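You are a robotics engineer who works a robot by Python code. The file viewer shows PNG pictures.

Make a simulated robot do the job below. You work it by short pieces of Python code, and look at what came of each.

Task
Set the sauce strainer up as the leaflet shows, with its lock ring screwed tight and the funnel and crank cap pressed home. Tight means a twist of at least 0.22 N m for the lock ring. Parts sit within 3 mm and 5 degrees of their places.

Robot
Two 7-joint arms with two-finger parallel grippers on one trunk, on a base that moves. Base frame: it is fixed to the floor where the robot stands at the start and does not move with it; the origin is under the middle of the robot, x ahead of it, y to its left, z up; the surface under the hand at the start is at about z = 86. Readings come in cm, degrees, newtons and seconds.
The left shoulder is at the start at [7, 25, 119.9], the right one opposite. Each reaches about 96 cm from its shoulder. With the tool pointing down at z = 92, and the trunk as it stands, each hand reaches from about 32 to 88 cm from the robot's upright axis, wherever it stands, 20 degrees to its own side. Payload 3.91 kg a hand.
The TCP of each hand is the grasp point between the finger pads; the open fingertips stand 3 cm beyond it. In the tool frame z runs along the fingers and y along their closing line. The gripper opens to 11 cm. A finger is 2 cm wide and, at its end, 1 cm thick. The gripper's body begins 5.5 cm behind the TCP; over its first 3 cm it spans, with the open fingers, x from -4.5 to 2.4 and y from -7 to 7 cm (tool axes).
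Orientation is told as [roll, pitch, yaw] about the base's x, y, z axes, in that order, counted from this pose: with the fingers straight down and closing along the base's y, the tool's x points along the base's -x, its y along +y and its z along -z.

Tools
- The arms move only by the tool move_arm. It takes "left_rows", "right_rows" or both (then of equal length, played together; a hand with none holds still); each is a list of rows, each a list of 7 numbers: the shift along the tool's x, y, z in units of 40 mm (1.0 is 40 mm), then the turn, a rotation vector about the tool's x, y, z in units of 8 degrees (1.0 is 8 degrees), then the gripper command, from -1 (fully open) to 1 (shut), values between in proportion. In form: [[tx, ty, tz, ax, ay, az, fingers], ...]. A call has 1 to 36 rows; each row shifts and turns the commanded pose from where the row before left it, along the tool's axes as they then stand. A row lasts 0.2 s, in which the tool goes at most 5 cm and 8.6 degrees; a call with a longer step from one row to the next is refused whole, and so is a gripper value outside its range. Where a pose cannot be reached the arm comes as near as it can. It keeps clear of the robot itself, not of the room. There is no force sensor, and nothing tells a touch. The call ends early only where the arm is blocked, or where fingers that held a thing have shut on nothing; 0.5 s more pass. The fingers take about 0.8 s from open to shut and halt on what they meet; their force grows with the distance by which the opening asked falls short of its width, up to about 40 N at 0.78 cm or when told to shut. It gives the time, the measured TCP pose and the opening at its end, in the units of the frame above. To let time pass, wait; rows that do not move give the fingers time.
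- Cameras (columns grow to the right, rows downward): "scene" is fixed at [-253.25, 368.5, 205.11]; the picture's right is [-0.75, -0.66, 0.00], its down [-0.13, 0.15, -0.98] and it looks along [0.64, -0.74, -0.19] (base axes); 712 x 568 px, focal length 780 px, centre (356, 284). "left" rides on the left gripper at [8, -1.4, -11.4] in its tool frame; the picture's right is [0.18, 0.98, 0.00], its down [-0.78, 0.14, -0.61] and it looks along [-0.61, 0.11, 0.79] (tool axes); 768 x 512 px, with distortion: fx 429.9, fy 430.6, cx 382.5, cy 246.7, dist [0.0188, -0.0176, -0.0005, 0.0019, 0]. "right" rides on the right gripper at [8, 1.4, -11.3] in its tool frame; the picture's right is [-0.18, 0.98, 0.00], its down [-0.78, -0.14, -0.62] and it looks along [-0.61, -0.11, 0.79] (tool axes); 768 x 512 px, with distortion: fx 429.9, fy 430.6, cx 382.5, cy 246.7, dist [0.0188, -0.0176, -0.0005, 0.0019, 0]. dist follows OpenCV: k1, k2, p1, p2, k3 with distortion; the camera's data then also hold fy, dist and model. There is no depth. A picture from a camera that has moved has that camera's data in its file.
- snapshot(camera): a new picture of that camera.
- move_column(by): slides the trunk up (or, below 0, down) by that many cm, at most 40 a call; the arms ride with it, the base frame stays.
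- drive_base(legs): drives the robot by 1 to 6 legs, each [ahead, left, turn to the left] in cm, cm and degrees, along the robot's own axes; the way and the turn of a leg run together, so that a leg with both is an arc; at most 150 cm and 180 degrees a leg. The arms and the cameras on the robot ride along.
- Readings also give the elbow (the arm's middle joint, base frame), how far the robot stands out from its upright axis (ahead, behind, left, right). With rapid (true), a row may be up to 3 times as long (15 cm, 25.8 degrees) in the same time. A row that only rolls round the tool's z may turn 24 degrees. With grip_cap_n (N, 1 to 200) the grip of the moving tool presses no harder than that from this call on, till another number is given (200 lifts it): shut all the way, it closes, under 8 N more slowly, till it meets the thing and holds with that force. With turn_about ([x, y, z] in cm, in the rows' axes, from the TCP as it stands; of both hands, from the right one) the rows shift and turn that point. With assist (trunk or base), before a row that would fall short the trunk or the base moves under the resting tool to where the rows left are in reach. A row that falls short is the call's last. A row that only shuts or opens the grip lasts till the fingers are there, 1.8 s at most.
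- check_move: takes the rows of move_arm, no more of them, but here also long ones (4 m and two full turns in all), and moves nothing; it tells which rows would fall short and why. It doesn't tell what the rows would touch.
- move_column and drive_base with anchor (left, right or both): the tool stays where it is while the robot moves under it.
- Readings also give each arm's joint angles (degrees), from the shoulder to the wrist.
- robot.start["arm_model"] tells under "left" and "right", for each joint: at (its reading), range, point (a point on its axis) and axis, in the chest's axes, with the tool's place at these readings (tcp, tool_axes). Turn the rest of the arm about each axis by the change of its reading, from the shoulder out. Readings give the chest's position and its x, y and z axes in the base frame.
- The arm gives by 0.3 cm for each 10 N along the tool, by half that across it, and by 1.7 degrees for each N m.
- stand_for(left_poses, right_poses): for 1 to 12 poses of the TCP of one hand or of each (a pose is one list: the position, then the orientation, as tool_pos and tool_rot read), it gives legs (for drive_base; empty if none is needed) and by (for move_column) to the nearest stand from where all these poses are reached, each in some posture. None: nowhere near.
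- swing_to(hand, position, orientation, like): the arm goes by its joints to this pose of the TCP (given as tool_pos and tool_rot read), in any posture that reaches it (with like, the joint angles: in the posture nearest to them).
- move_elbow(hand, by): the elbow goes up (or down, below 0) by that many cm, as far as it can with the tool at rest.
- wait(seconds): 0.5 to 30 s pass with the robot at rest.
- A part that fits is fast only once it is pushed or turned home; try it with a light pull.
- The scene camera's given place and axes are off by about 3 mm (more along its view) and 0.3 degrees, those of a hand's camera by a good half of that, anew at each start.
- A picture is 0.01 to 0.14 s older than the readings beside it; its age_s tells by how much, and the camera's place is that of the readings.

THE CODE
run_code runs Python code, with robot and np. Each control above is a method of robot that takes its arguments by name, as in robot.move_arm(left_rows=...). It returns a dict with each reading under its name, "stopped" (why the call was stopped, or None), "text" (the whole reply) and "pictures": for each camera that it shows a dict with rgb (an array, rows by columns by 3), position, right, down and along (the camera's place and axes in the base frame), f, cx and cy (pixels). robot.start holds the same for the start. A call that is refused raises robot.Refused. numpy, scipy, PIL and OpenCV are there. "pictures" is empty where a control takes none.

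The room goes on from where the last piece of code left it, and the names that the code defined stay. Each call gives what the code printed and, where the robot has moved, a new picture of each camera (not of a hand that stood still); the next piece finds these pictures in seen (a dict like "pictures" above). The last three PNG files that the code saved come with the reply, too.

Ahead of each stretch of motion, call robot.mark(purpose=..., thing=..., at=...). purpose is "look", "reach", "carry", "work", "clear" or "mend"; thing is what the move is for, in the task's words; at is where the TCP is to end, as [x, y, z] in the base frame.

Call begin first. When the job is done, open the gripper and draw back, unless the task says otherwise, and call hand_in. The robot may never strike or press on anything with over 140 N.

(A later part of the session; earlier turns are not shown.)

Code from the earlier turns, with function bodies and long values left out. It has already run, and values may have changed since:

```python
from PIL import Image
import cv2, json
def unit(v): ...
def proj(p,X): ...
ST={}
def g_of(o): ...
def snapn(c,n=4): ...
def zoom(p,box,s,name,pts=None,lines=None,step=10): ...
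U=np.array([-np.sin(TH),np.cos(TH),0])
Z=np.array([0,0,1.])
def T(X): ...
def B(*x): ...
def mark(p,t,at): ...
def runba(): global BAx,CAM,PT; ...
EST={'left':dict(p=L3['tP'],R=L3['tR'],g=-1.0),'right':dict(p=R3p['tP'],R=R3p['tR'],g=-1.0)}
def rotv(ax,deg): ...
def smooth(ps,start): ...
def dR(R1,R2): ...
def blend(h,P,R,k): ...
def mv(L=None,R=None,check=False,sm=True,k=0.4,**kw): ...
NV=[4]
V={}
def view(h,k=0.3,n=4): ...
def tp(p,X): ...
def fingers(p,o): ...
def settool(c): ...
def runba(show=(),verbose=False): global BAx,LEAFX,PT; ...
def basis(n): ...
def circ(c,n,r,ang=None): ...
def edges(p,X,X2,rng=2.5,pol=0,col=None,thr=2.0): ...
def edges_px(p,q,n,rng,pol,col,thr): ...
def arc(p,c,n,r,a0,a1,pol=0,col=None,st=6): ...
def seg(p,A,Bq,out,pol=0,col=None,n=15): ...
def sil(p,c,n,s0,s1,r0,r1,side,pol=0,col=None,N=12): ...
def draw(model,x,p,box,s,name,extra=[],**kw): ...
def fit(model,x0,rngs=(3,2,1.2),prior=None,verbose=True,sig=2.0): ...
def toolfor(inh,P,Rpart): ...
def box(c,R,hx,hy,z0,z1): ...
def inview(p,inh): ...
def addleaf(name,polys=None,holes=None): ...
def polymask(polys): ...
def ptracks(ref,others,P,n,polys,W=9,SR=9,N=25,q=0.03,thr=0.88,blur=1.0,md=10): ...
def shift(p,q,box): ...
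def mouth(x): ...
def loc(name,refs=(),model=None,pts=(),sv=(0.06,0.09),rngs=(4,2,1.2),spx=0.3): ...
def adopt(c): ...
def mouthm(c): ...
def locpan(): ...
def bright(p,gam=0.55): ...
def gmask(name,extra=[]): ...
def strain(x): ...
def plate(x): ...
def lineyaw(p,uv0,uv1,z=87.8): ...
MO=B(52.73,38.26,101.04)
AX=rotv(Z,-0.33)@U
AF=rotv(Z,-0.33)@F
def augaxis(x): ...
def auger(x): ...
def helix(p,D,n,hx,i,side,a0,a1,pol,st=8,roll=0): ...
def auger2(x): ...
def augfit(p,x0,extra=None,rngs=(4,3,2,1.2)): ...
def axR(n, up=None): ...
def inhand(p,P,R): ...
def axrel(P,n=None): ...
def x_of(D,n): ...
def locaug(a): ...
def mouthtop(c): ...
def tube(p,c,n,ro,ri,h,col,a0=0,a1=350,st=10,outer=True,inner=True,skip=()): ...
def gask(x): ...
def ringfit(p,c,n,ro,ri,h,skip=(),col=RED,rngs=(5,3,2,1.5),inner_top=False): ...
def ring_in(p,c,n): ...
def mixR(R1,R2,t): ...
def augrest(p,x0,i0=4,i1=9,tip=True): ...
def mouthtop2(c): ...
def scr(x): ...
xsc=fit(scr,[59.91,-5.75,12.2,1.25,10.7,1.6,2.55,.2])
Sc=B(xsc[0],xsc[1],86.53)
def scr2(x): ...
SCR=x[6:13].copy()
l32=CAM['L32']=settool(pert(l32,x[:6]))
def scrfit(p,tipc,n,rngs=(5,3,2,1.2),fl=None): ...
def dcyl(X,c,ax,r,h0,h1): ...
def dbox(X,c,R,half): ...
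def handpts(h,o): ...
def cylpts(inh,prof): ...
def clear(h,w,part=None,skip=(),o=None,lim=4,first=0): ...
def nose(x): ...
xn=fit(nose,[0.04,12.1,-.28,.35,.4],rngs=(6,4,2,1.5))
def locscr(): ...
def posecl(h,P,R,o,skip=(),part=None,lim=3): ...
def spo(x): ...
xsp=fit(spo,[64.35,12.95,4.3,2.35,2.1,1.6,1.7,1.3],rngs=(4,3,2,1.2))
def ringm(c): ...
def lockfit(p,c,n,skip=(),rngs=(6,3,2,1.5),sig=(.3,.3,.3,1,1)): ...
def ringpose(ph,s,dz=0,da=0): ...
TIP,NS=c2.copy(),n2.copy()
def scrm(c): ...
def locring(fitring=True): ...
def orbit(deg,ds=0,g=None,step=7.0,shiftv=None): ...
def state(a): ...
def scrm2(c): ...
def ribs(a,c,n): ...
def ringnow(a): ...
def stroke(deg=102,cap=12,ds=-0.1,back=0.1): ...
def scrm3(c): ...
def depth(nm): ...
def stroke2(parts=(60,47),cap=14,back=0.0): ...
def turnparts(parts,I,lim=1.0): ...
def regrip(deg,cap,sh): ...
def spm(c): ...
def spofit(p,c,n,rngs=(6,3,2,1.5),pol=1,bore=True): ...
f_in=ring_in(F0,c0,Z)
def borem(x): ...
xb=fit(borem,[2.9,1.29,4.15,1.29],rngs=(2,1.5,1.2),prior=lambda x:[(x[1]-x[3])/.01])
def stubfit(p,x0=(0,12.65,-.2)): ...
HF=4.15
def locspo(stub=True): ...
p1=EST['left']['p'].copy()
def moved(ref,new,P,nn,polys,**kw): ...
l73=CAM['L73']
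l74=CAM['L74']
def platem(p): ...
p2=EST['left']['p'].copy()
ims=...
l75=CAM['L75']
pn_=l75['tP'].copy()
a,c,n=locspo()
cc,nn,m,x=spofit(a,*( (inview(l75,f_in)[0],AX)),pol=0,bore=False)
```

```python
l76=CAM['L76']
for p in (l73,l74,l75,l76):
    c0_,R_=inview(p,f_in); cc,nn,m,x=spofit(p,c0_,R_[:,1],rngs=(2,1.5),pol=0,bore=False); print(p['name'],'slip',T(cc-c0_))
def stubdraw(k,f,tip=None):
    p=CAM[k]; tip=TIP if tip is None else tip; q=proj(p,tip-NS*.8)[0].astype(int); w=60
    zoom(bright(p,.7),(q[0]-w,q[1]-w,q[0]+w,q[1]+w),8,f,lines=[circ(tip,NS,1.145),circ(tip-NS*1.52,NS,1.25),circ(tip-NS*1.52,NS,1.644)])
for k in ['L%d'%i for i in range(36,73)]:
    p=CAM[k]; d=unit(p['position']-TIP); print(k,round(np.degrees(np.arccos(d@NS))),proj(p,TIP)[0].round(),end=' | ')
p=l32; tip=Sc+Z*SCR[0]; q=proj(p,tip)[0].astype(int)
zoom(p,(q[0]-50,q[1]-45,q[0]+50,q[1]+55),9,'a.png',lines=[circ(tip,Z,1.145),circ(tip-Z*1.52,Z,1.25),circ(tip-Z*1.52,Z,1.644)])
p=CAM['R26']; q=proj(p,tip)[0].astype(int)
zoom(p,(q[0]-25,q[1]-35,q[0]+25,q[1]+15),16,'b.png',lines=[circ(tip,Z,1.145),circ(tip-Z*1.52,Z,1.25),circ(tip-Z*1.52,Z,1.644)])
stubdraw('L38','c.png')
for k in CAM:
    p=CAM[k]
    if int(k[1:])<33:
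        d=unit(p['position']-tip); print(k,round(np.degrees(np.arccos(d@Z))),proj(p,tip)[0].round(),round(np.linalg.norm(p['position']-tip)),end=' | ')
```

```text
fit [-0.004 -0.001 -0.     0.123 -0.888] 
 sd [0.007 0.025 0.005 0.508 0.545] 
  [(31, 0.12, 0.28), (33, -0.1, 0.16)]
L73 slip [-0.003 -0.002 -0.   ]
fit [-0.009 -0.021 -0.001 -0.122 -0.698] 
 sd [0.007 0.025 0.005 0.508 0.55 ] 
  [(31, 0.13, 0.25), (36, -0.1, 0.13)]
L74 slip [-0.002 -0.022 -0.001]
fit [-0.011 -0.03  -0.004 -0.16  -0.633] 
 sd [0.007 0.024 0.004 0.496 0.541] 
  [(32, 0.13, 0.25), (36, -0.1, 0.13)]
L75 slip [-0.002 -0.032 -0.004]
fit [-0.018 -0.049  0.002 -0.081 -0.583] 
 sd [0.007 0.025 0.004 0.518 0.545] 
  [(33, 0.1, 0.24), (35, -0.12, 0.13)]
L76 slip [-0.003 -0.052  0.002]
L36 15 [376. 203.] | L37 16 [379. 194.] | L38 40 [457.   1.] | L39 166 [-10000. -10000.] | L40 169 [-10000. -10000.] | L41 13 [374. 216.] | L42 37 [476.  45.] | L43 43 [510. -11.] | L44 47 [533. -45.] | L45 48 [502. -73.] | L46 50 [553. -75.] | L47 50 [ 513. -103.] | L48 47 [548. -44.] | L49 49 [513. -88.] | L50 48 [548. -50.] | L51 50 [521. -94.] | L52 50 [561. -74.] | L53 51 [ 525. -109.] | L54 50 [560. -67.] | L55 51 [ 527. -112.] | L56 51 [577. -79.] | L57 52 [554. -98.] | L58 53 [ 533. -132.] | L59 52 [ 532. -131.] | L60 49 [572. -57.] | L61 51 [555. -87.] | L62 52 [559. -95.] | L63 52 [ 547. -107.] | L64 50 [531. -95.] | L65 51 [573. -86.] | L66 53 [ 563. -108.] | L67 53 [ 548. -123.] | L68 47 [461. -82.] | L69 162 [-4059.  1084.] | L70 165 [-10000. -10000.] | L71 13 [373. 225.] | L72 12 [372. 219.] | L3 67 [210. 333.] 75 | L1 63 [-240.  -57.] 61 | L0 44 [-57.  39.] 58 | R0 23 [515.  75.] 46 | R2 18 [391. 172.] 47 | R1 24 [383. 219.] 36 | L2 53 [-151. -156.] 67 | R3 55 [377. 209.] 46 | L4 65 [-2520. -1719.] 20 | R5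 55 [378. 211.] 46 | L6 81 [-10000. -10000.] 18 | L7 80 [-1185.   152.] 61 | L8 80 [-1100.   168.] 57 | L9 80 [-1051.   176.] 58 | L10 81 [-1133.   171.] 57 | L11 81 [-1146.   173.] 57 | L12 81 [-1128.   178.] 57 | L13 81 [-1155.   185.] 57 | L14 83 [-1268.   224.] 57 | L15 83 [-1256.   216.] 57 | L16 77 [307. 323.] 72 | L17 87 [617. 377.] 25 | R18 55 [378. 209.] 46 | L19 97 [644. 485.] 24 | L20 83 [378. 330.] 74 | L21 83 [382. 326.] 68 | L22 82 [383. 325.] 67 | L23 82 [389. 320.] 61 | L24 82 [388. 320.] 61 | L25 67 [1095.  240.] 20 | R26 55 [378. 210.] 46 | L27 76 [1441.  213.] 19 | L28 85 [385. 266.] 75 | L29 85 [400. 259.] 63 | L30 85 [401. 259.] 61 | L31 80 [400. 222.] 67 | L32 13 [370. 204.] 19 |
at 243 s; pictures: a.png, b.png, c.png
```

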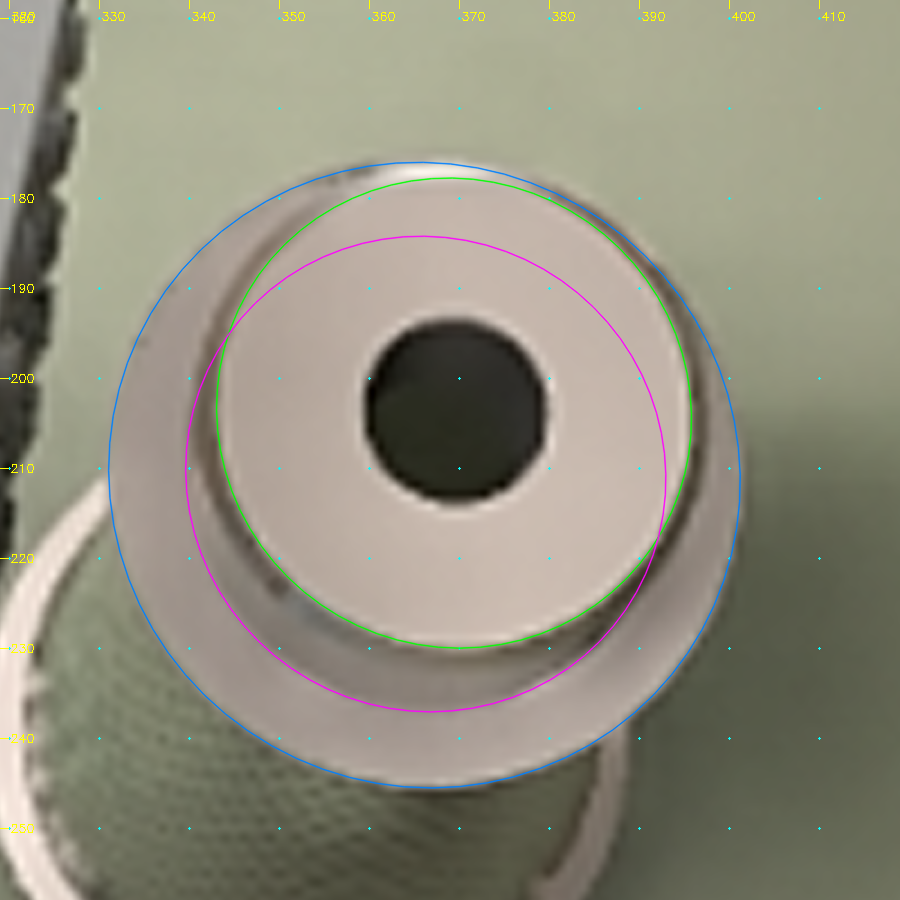

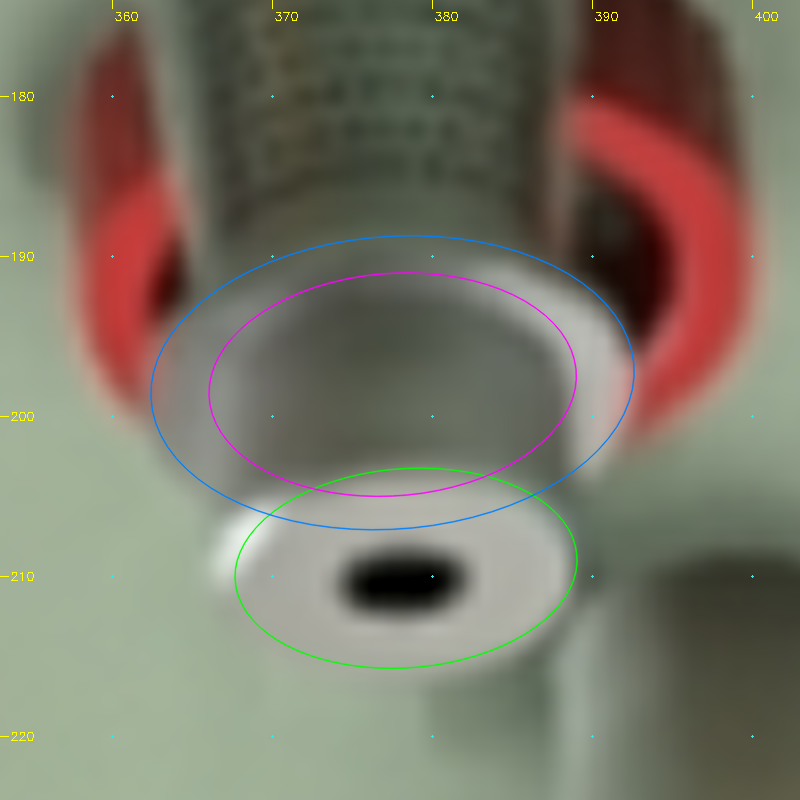

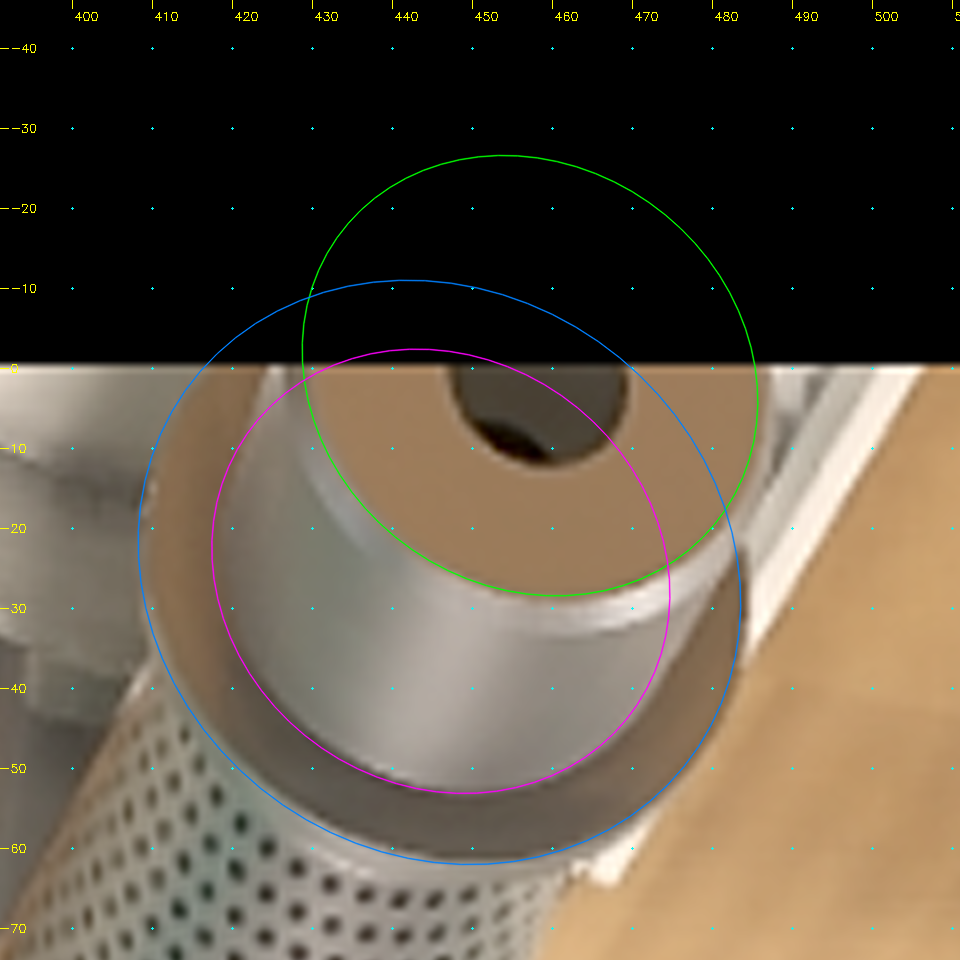

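```python
OFF=np.array(B(0,0.09,-0.11))-B(0,0,0)   # measured minus commanded
def spoaim(s,da=0,dz=0,R=None):
    R=EST['left']['R'] if R is None else R
    n=(R@f_in[1])[:,1]; end=MO+AF*(-0.078+da)+AX*s+Z*(-0.108+dz); return end+n*HF-R@f_in[0]-OFF
print(axrel(MO,(EST['left']['R']@f_in[1])[:,1]), T(spoaim(11.97)-p1))
mark('mend','funnel',spoaim(11.8))
mv(L=[(None,None,1),(None,None,1),(spoaim(13.4),None,1,0.5)],k=0,grip_cap_n=200)
a,c,n=locspo()
cc,nn,m,x=spofit(a,c,n,rngs=(2,1.5),pol=0,bore=False); print('slip',T(cc-c),shift(V['L72'],a,(330,140,425,165)))
```

```text
[a 0.000  s 0.000  z 0.000] yaw 0.00 pitch 0.00 [ 0.001 -0.015  0.044]
t 244.6 stopped: None chest z 131.77
  left at [ 52.584  57.216 102.19 ] err [-0.205  0.197 -0.079] [-0.166 -0.069  0.039] open 4.66 q [ 56.  78. -74.  97. 129. -66. -90.] elb [ 19.  80. 127.]
view L77 tcp [ 52.637  57.154 102.252]
L16 42 tracks {'L77': 42}
L23 22 tracks {'L77': 22}
L28 29 tracks {'L77': 29}
loc L77 [0.033 0.008 0.037 0.047 0.031 0.072] rms 0.09408626156646964 
 tcp [ 52.681  57.123 102.238] vs aim [-0.108  0.105 -0.031] [-0.141 -0.17   0.091]
rim [a -0.180  s 17.562  z -0.025] yaw -0.09 pitch -0.14 end [a -0.173  s 13.412  z -0.015] shift [-1.88 -2.27  0.9 ]
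fit [-0.078 12.641 -0.103] 
 sd [0.005 0.02  0.006] 
  [(24, 0.06, 0.08), (13, 0.05, 0.06)]
fit [-0.014 -0.035  0.003 -0.095 -0.857] 
 sd [0.007 0.024 0.004 0.515 0.533] 
  [(30, 0.13, 0.18), (35, -0.1, 0.14)]
slip [-0.003 -0.038  0.003] [-0.04  0.36  1.  ]
at 245 s; pictures: scene, left, a.png
```

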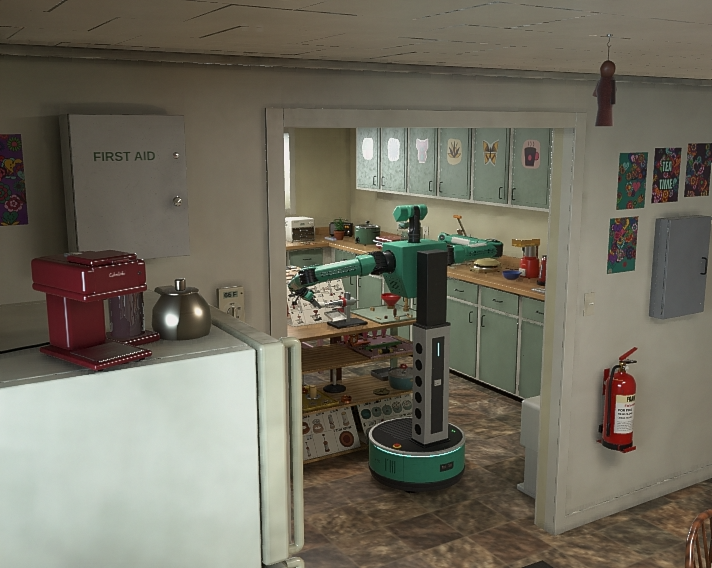

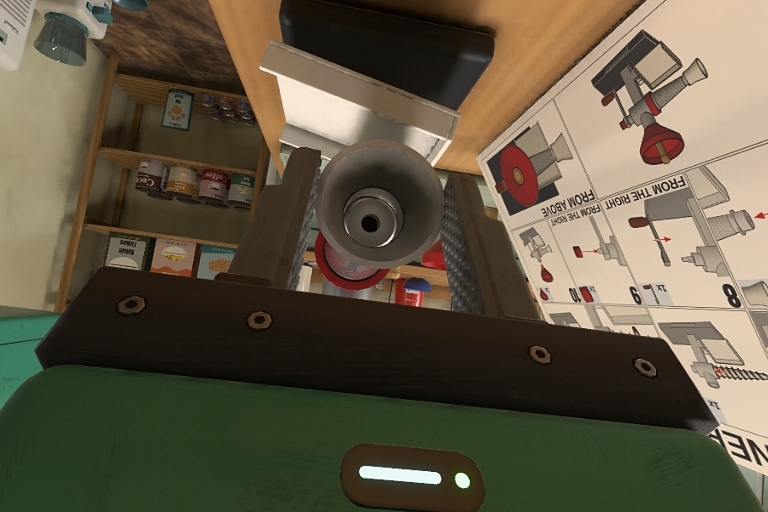

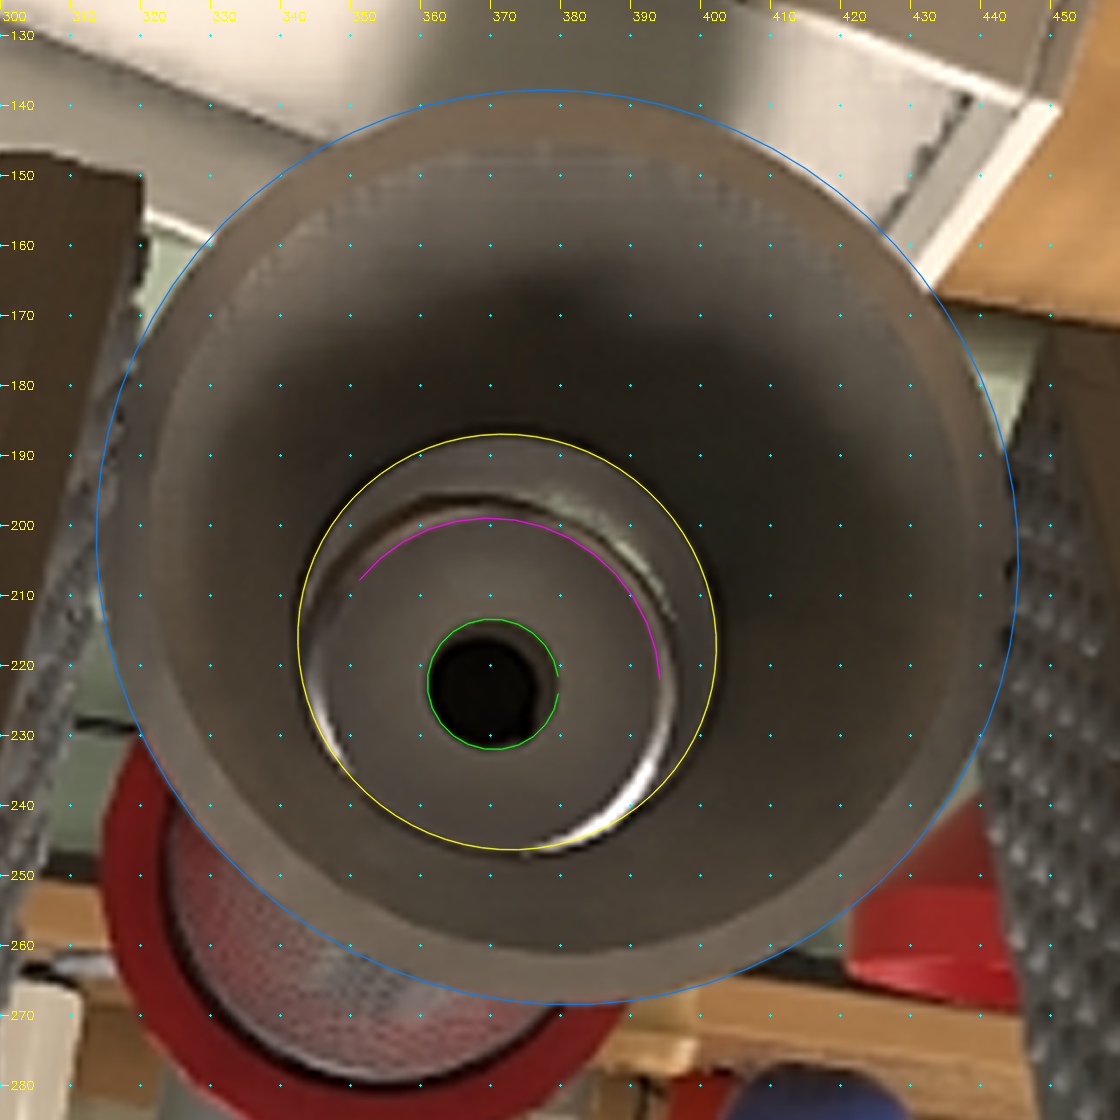

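```python
import io,contextlib
def quiet(f,*a,**k):
    with contextlib.redirect_stdout(io.StringIO()): return f(*a,**k)
def spostate(cmd):
    a,c,n=quiet(locspo); cc,nn,m,x=quiet(spofit,a,c,n,rngs=(3,2,1.5),pol=0,bore=False)
    print(a['name'],'cmd %.2f'%cmd,'end',axrel(c-n*HF,n),'slip',T(cc-c),'lag',T(a['tP']-EST['left']['p']-OFF),'open',ST['left']['o']); return (c-n*HF-MO)@AX
mark('work','funnel',spoaim(11.2))
mv(L=[(spoaim(12.7,.02,-.01),None,None,0.35),(spoaim(11.6),None,None,0.3)],k=0)
s=spostate(11.6)
for cmd in (11.3,11.0,10.6):
    if s-cmd>1.0: break
    r=quiet(mv,L=[(spoaim(cmd,0,-max(0,11.3-cmd)/4),None,None,0.15)],k=0); s=spostate(cmd)
    if r['stopped']: print(r['text']); break
```

```text
t 246.7 stopped: None chest z 131.77
  left at [ 52.852  55.382 102.1  ] err [ 0.073  0.164 -0.169] [-0.065  0.    -0.032] open 4.66 q [ 56.  77. -74.  99. 127. -64. -87.] elb [ 19.  80. 126.]
L78 cmd 11.60 end [a -0.023  s 11.570  z -0.089] yaw -0.00 pitch -0.08 slip [-0.001 -0.057 -0.   ] lag [ 0.052 -0.029  0.011] open 4.66
L79 cmd 11.30 end [a -0.068  s 11.409  z -0.070] yaw -0.06 pitch 0.07 slip [-0.004 -0.028  0.001] lag [0.002 0.108 0.045] open 4.66
L80 cmd 11.00 end [a -0.101  s 11.387  z -0.081] yaw -0.06 pitch 0.05 slip [-0.005 -0.029  0.003] lag [-0.03   0.386  0.107] open 4.66
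L81 cmd 10.60 end [a -0.102  s 11.388  z -0.090] yaw -0.06 pitch 0.08 slip [-0.004 -0.044  0.001] lag [-0.029  0.786  0.201] open 4.66
at 250 s; pictures: scene, left, a.png
```

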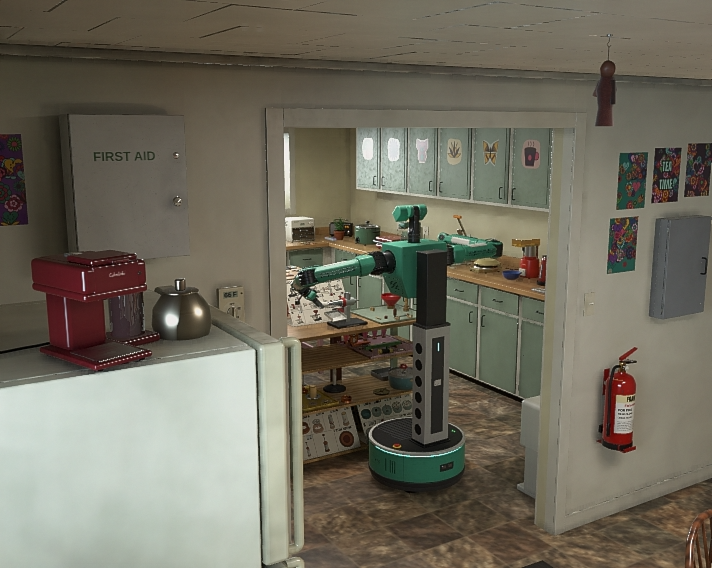

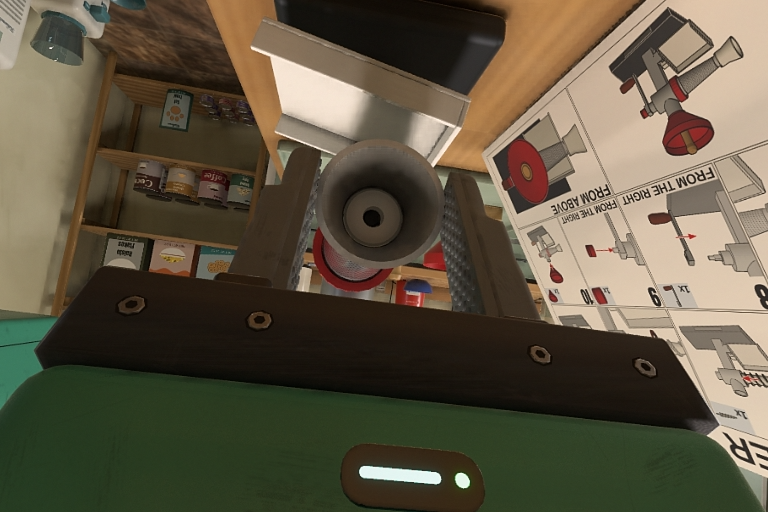

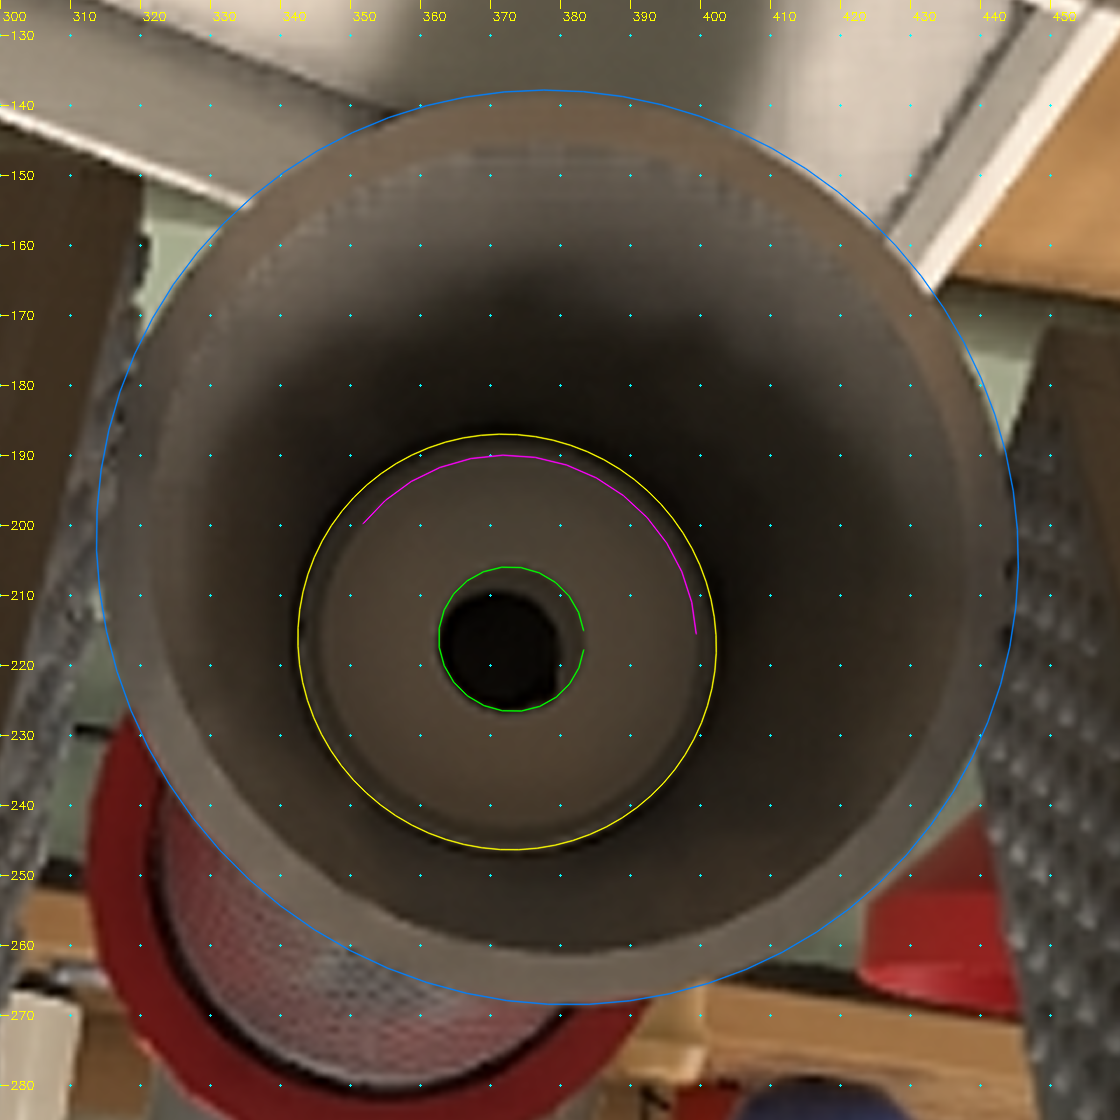

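```python
for cmd in (10.25,9.95):
    r=quiet(mv,L=[(spoaim(cmd,0,-max(0,11.3-cmd)/4),None,None,0.18)],k=0); s=spostate(cmd)
    d=moved('L73','L%d'%(NV[0]-1),B(52,50,93),U,[[(240,10),(480,90),(480,145),(240,70)]],W=6,N=12,md=8)
    if r['stopped']: print(r['text']); break
    if s<11.28 or np.abs(np.median(d,0)).max()>.1: break
print(r['text'])
```

```text
L82 cmd 10.25 end [a -0.086  s 11.385  z -0.106] yaw -0.04 pitch 0.28 slip [-0.    -0.084 -0.   ] lag [-0.01   1.129  0.291] open 4.66
L73 8 tracks {'L82': 8}
moved [0.011 0.    0.046] [0.101 0.    0.023]
L83 cmd 9.95 end [a -0.072  s 11.369  z -0.130] yaw -0.18 pitch 0.49 slip [-0.    -0.053  0.004] lag [-0.008  1.408  0.362] open 4.64
L73 7 tracks {'L83': 7}
moved [ 0.009 -0.     0.043] [0.174 0.    0.037]
time: 251.9
left_tool_pos: [66.81, 36.85, 102.16]
left_tool_rot: [0.2, -44.5, -107.6]
left_opening: 4.64
left_joint angles: [56.1, 77.1, -74.0, 100.1, 125.9, -63.6, -85.6]
left_elbow: [41.77, 70.66, 126.03]
right_tool_pos: [38.88, -43.11, 118.23]
right_tool_rot: [-0.2, -21.6, 57.8]
right_opening: 10.98
right_joint angles: [81.4, 91.7, -75.4, 113.0, 109.9, -82.0, -53.0]
right_elbow: [-1.77, -50.77, 132.31]
left joints allow a turn about the tool's z of: [90.0, -260.0]
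trunk travel left (down, up): [-75.3, 18.7]
robot x, y, heading: [8.36, 13.61, -16.2]
stands out: [55.4, 29.0, 71.0, 71.4]
chest position: [8.86, 14.08, 131.85]
chest axes: [[0.9609, -0.277, -0.0016], [0.277, 0.9609, -0.0034], [0.0024, 0.0028, 1.0]]
at 252 s; pictures: scene, a.png
```

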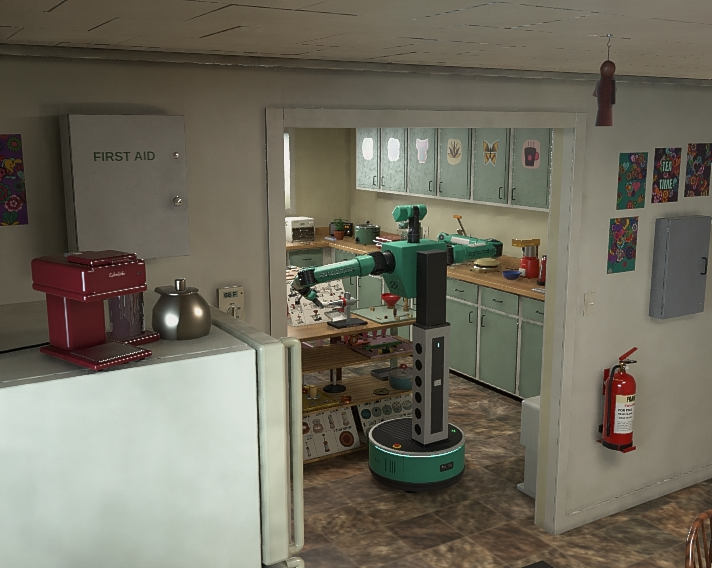

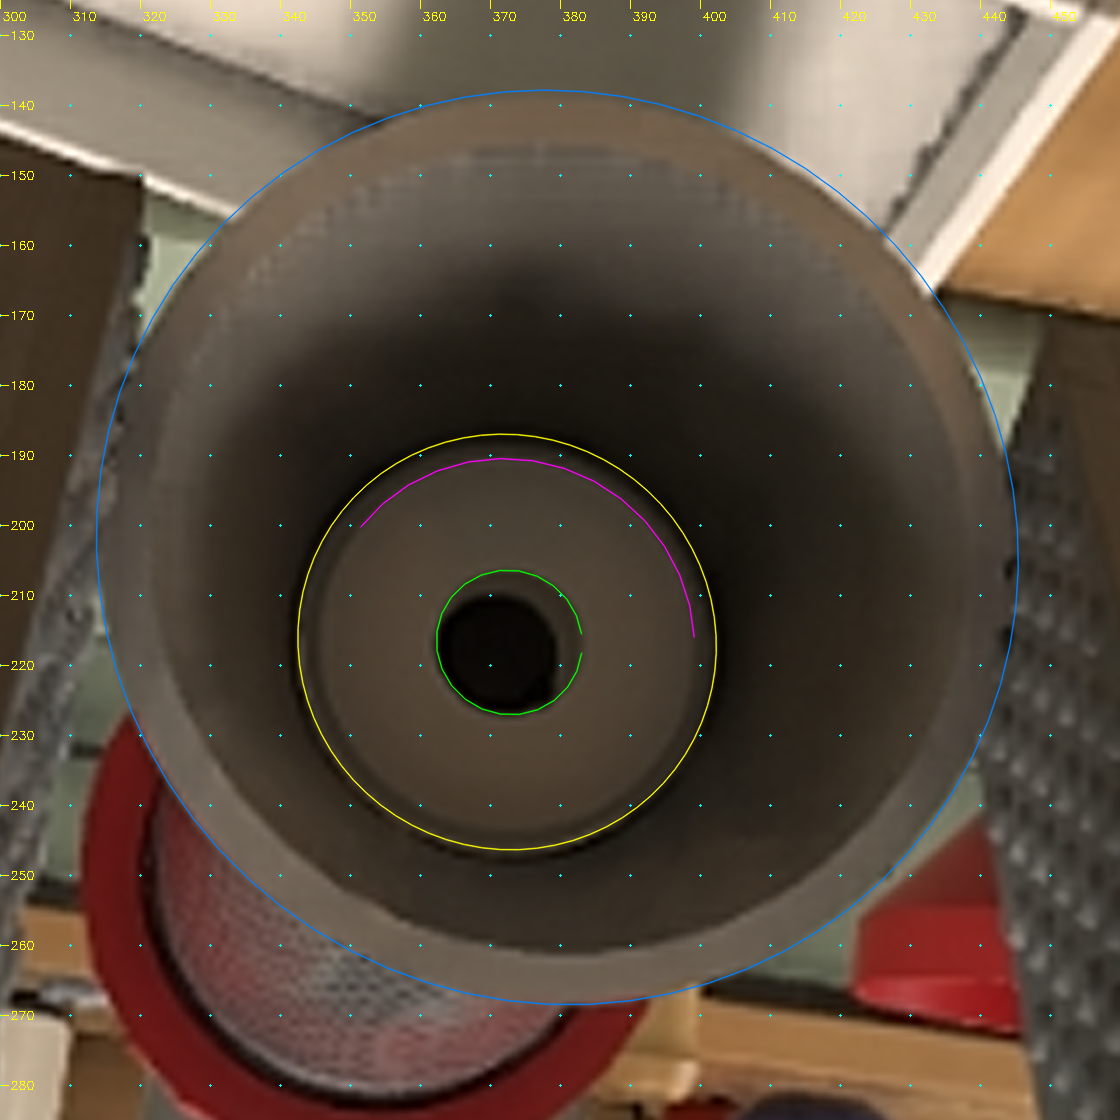

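```python
r=quiet(mv,L=[(spoaim(11.2,-.01,-.01),None,None,0.45)],k=0); s=spostate(11.2)
r=quiet(mv,L=[(None,None,1)]*4,k=0,sm=False,grip_cap_n=1.5); s=spostate(11.2)
a=CAM['L%d'%(NV[0]-1)]
print(shift(V['L83'],a,(285,160,316,230)),shift(V['L83'],a,(455,185,490,260)))
print(shift(V['L83'],l76,(285,160,316,230)),shift(V['L83'],l76,(455,185,490,260)))
print(r['text'])
```

```text
L84 cmd 11.20 end [a -0.076  s 11.373  z -0.107] yaw -0.24 pitch 0.20 slip [-0.004 -0.035  0.005] lag [-0.015  0.169  0.03 ] open 4.62
L85 cmd 11.20 end [a -0.076  s 11.374  z -0.074] yaw -0.20 pitch 0.03 slip [-0.008 -0.032  0.006] lag [-0.008  0.173  0.047] open 4.76
[-0.85 -1.67  0.97] [ 0.95 -1.28  0.99]
[-0.84 -1.59  0.98] [ 1.15 -0.4   0.99]
time: 253.9
left_tool_pos: [66.82, 36.84, 102.16]
left_tool_rot: [0.0, -45.0, -107.6]
left_opening: 4.76
left_joint angles: [55.5, 77.2, -73.6, 99.5, 126.8, -63.9, -86.6]
left_elbow: [41.73, 70.27, 126.25]
right_tool_pos: [38.89, -43.41, 118.01]
right_tool_rot: [0.0, -21.8, 57.8]
right_opening: 10.98
right_joint angles: [81.4, 91.8, -75.4, 113.1, 109.8, -82.1, -52.8]
right_elbow: [-2.04, -50.64, 132.22]
left joints allow a turn about the tool's z of: [80.0, -260.0]
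trunk travel left (down, up): [-75.3, 18.7]
robot x, y, heading: [8.35, 13.6, -16.2]
stands out: [55.4, 29.0, 70.7, 71.7]
chest position: [8.83, 13.75, 131.66]
chest axes: [[0.9608, -0.2773, -0.0021], [0.2773, 0.9608, -0.0005], [0.0022, -0.0001, 1.0]]
at 254 s; pictures: scene, a.png
```

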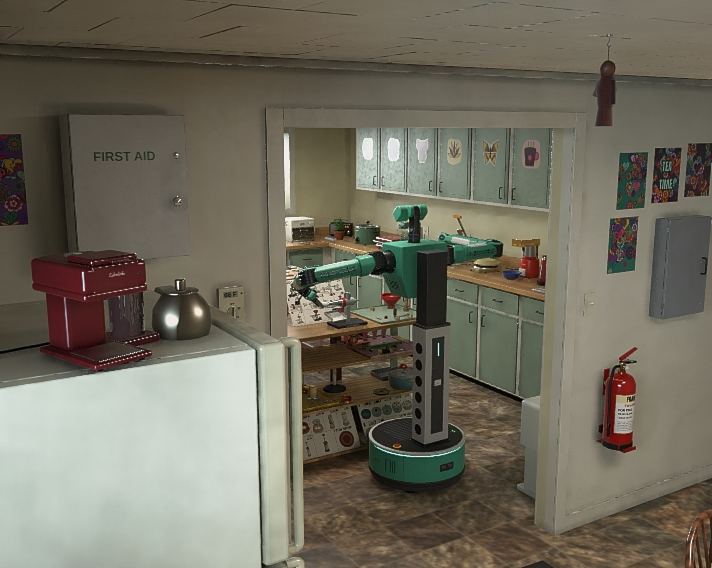

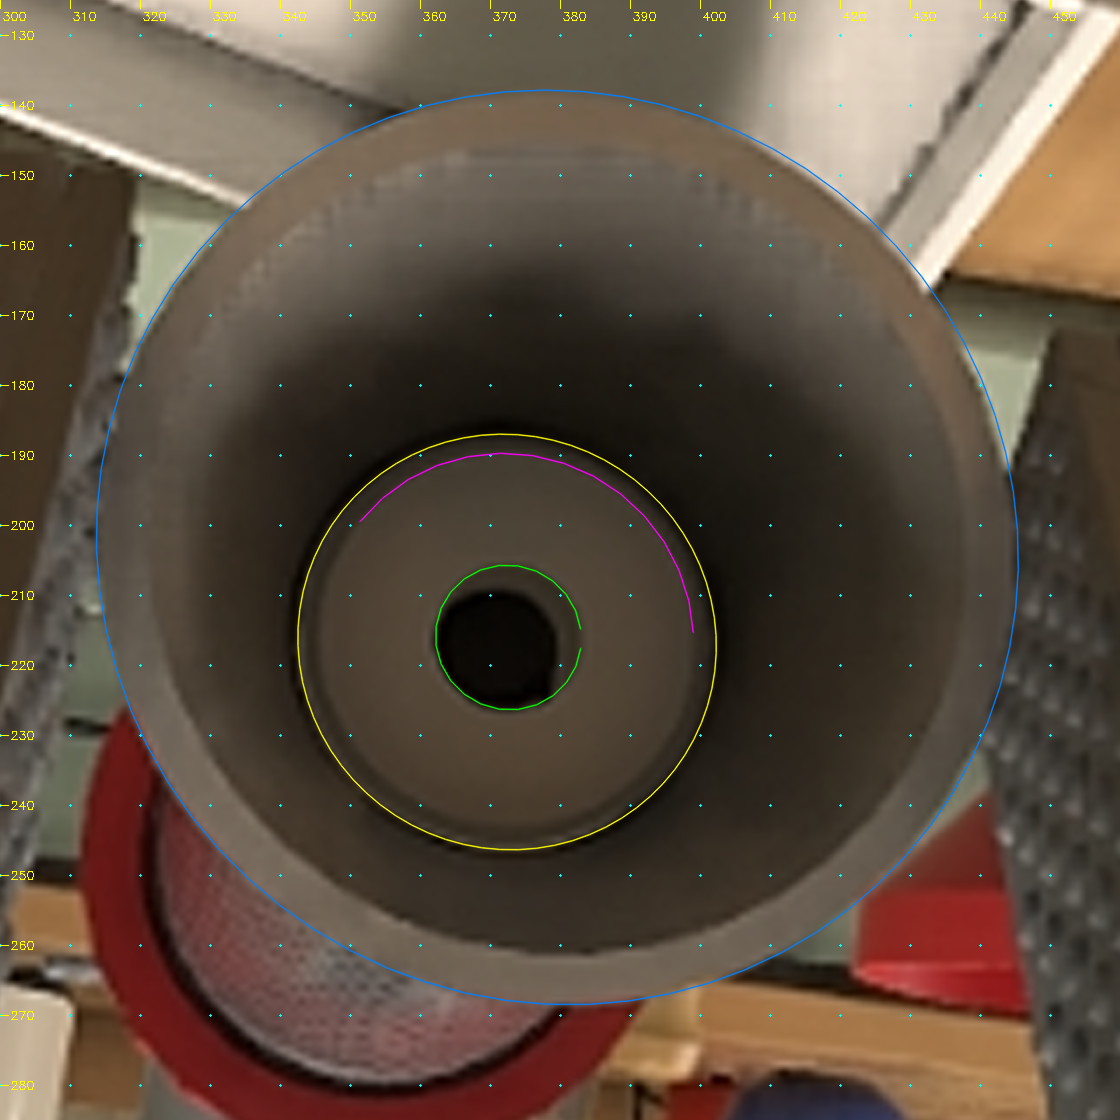

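```python
def spostate(cmd,rg=(4,3,2,1.5)):
    a,c,n=quiet(locspo); cc,nn,m,x=quiet(spofit,a,c,n,rngs=rg,pol=0,bore=False)
    print(a['name'],'cmd %.2f'%cmd,'hand',axrel(c-n*HF,n),'slip',T(cc-c),'lag',T(a['tP']-EST['left']['p']-OFF),'open',ST['left']['o'],shift(V['L85'],a,(330,140,425,165))); return (c-n*HF-MO)@AX,(cc-c)@AX
for cmd in (11.5,11.65,11.8):
    r=quiet(mv,L=[(spoaim(cmd,-.01,0),None,None,0.15)],k=0); s,sl=spostate(cmd)
    if s>11.56: break
```

```text
L86 cmd 11.50 hand [a -0.078  s 11.359  z -0.069] yaw -0.23 pitch -0.08 slip [-0.007 -0.007  0.011] lag [-0.015 -0.139  0.032] open 4.76 [ 0.24 -0.18  1.  ]
L87 cmd 11.65 hand [a -0.071  s 11.359  z -0.084] yaw -0.20 pitch -0.13 slip [-0.006 -0.01   0.01 ] lag [-0.007 -0.289  0.011] open 4.76 [ 0.27 -0.23  1.  ]
L88 cmd 11.80 hand [a -0.073  s 11.354  z -0.081] yaw -0.21 pitch -0.17 slip [-0.009 -0.008  0.01 ] lag [-0.01  -0.442  0.011] open 4.76 [ 0.4  -0.27  1.  ]
at 256 s; pictures: scene, a.png
```

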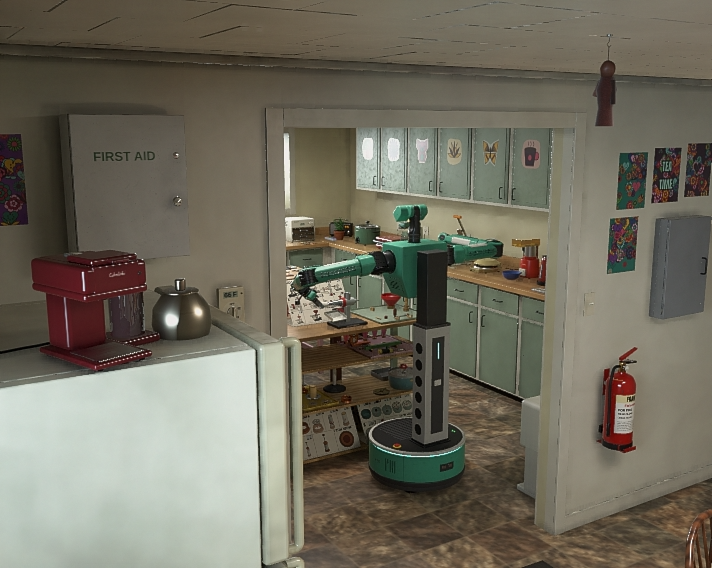

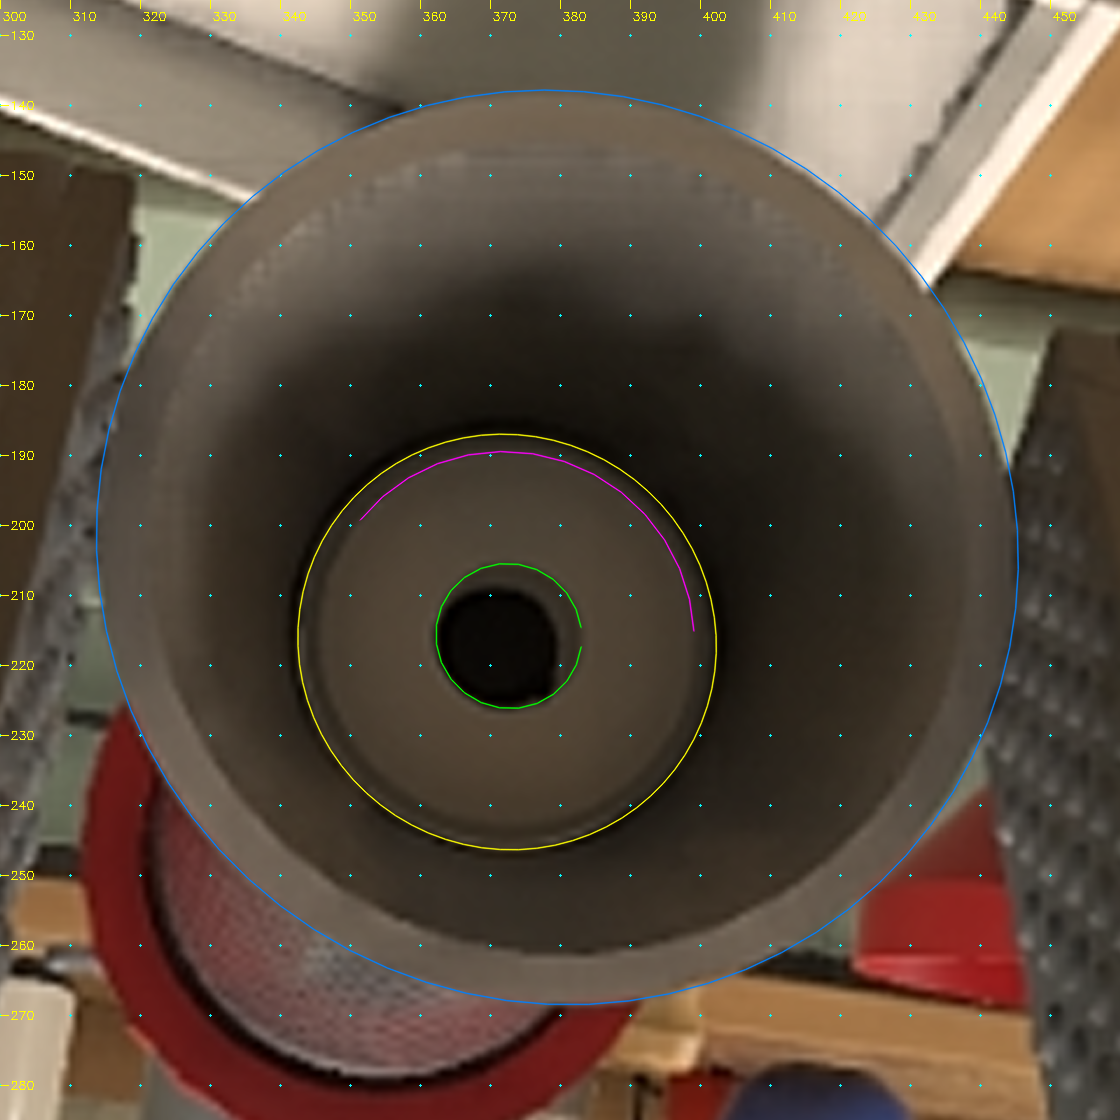

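```python
rA=snapn('right',4)
mark('clear','funnel',EST['left']['p'])
r=quiet(mv,L=[(None,None,g_of(6.5))],k=0,sm=False); s,sl=spostate(11.8,rg=(7,4,2,1.5))
a=CAM['L%d'%(NV[0]-1)]; l88=CAM['L88']
cc,nn,m,x=spofit(a,inview(l88,f_in)[0],AX,rngs=(3,2,1.5),pol=0,bore=False); print('rim now',axrel(cc,nn),'before',axrel(inview(l88,f_in)[0]))
draw(m,x,a,(300,125,460,285),7,'a.png')
rB=snapn('right',4); print([shift(rA,rB,b) for b in((395,55,445,105),(250,40,320,110),(480,220,540,275))])
```

```text
L89 cmd 11.80 hand [a -0.015  s 11.679  z -0.117] yaw -0.19 pitch -0.23 slip [-0.066  0.293  0.107] lag [ 0.053 -0.117 -0.031] open 6.55 [-1.71  4.33  0.98]
fit [-0.015 -0.027  0.008 -0.037 -0.202] 
 sd [0.007 0.022 0.004 0.523 0.546] 
  [(34, 0.12, 0.13), (35, -0.17, 0.17)]
rim now [a -0.093  s 15.474  z -0.085] yaw -0.04 pitch -0.20 before [a -0.088  s 15.504  z -0.093]
[array([-0.06, -0.47,  0.99]), array([-0.34, -0.54,  1.  ]), array([-0.  , -0.07,  1.  ])]
at 256 s; pictures: scene, left, a.png
```

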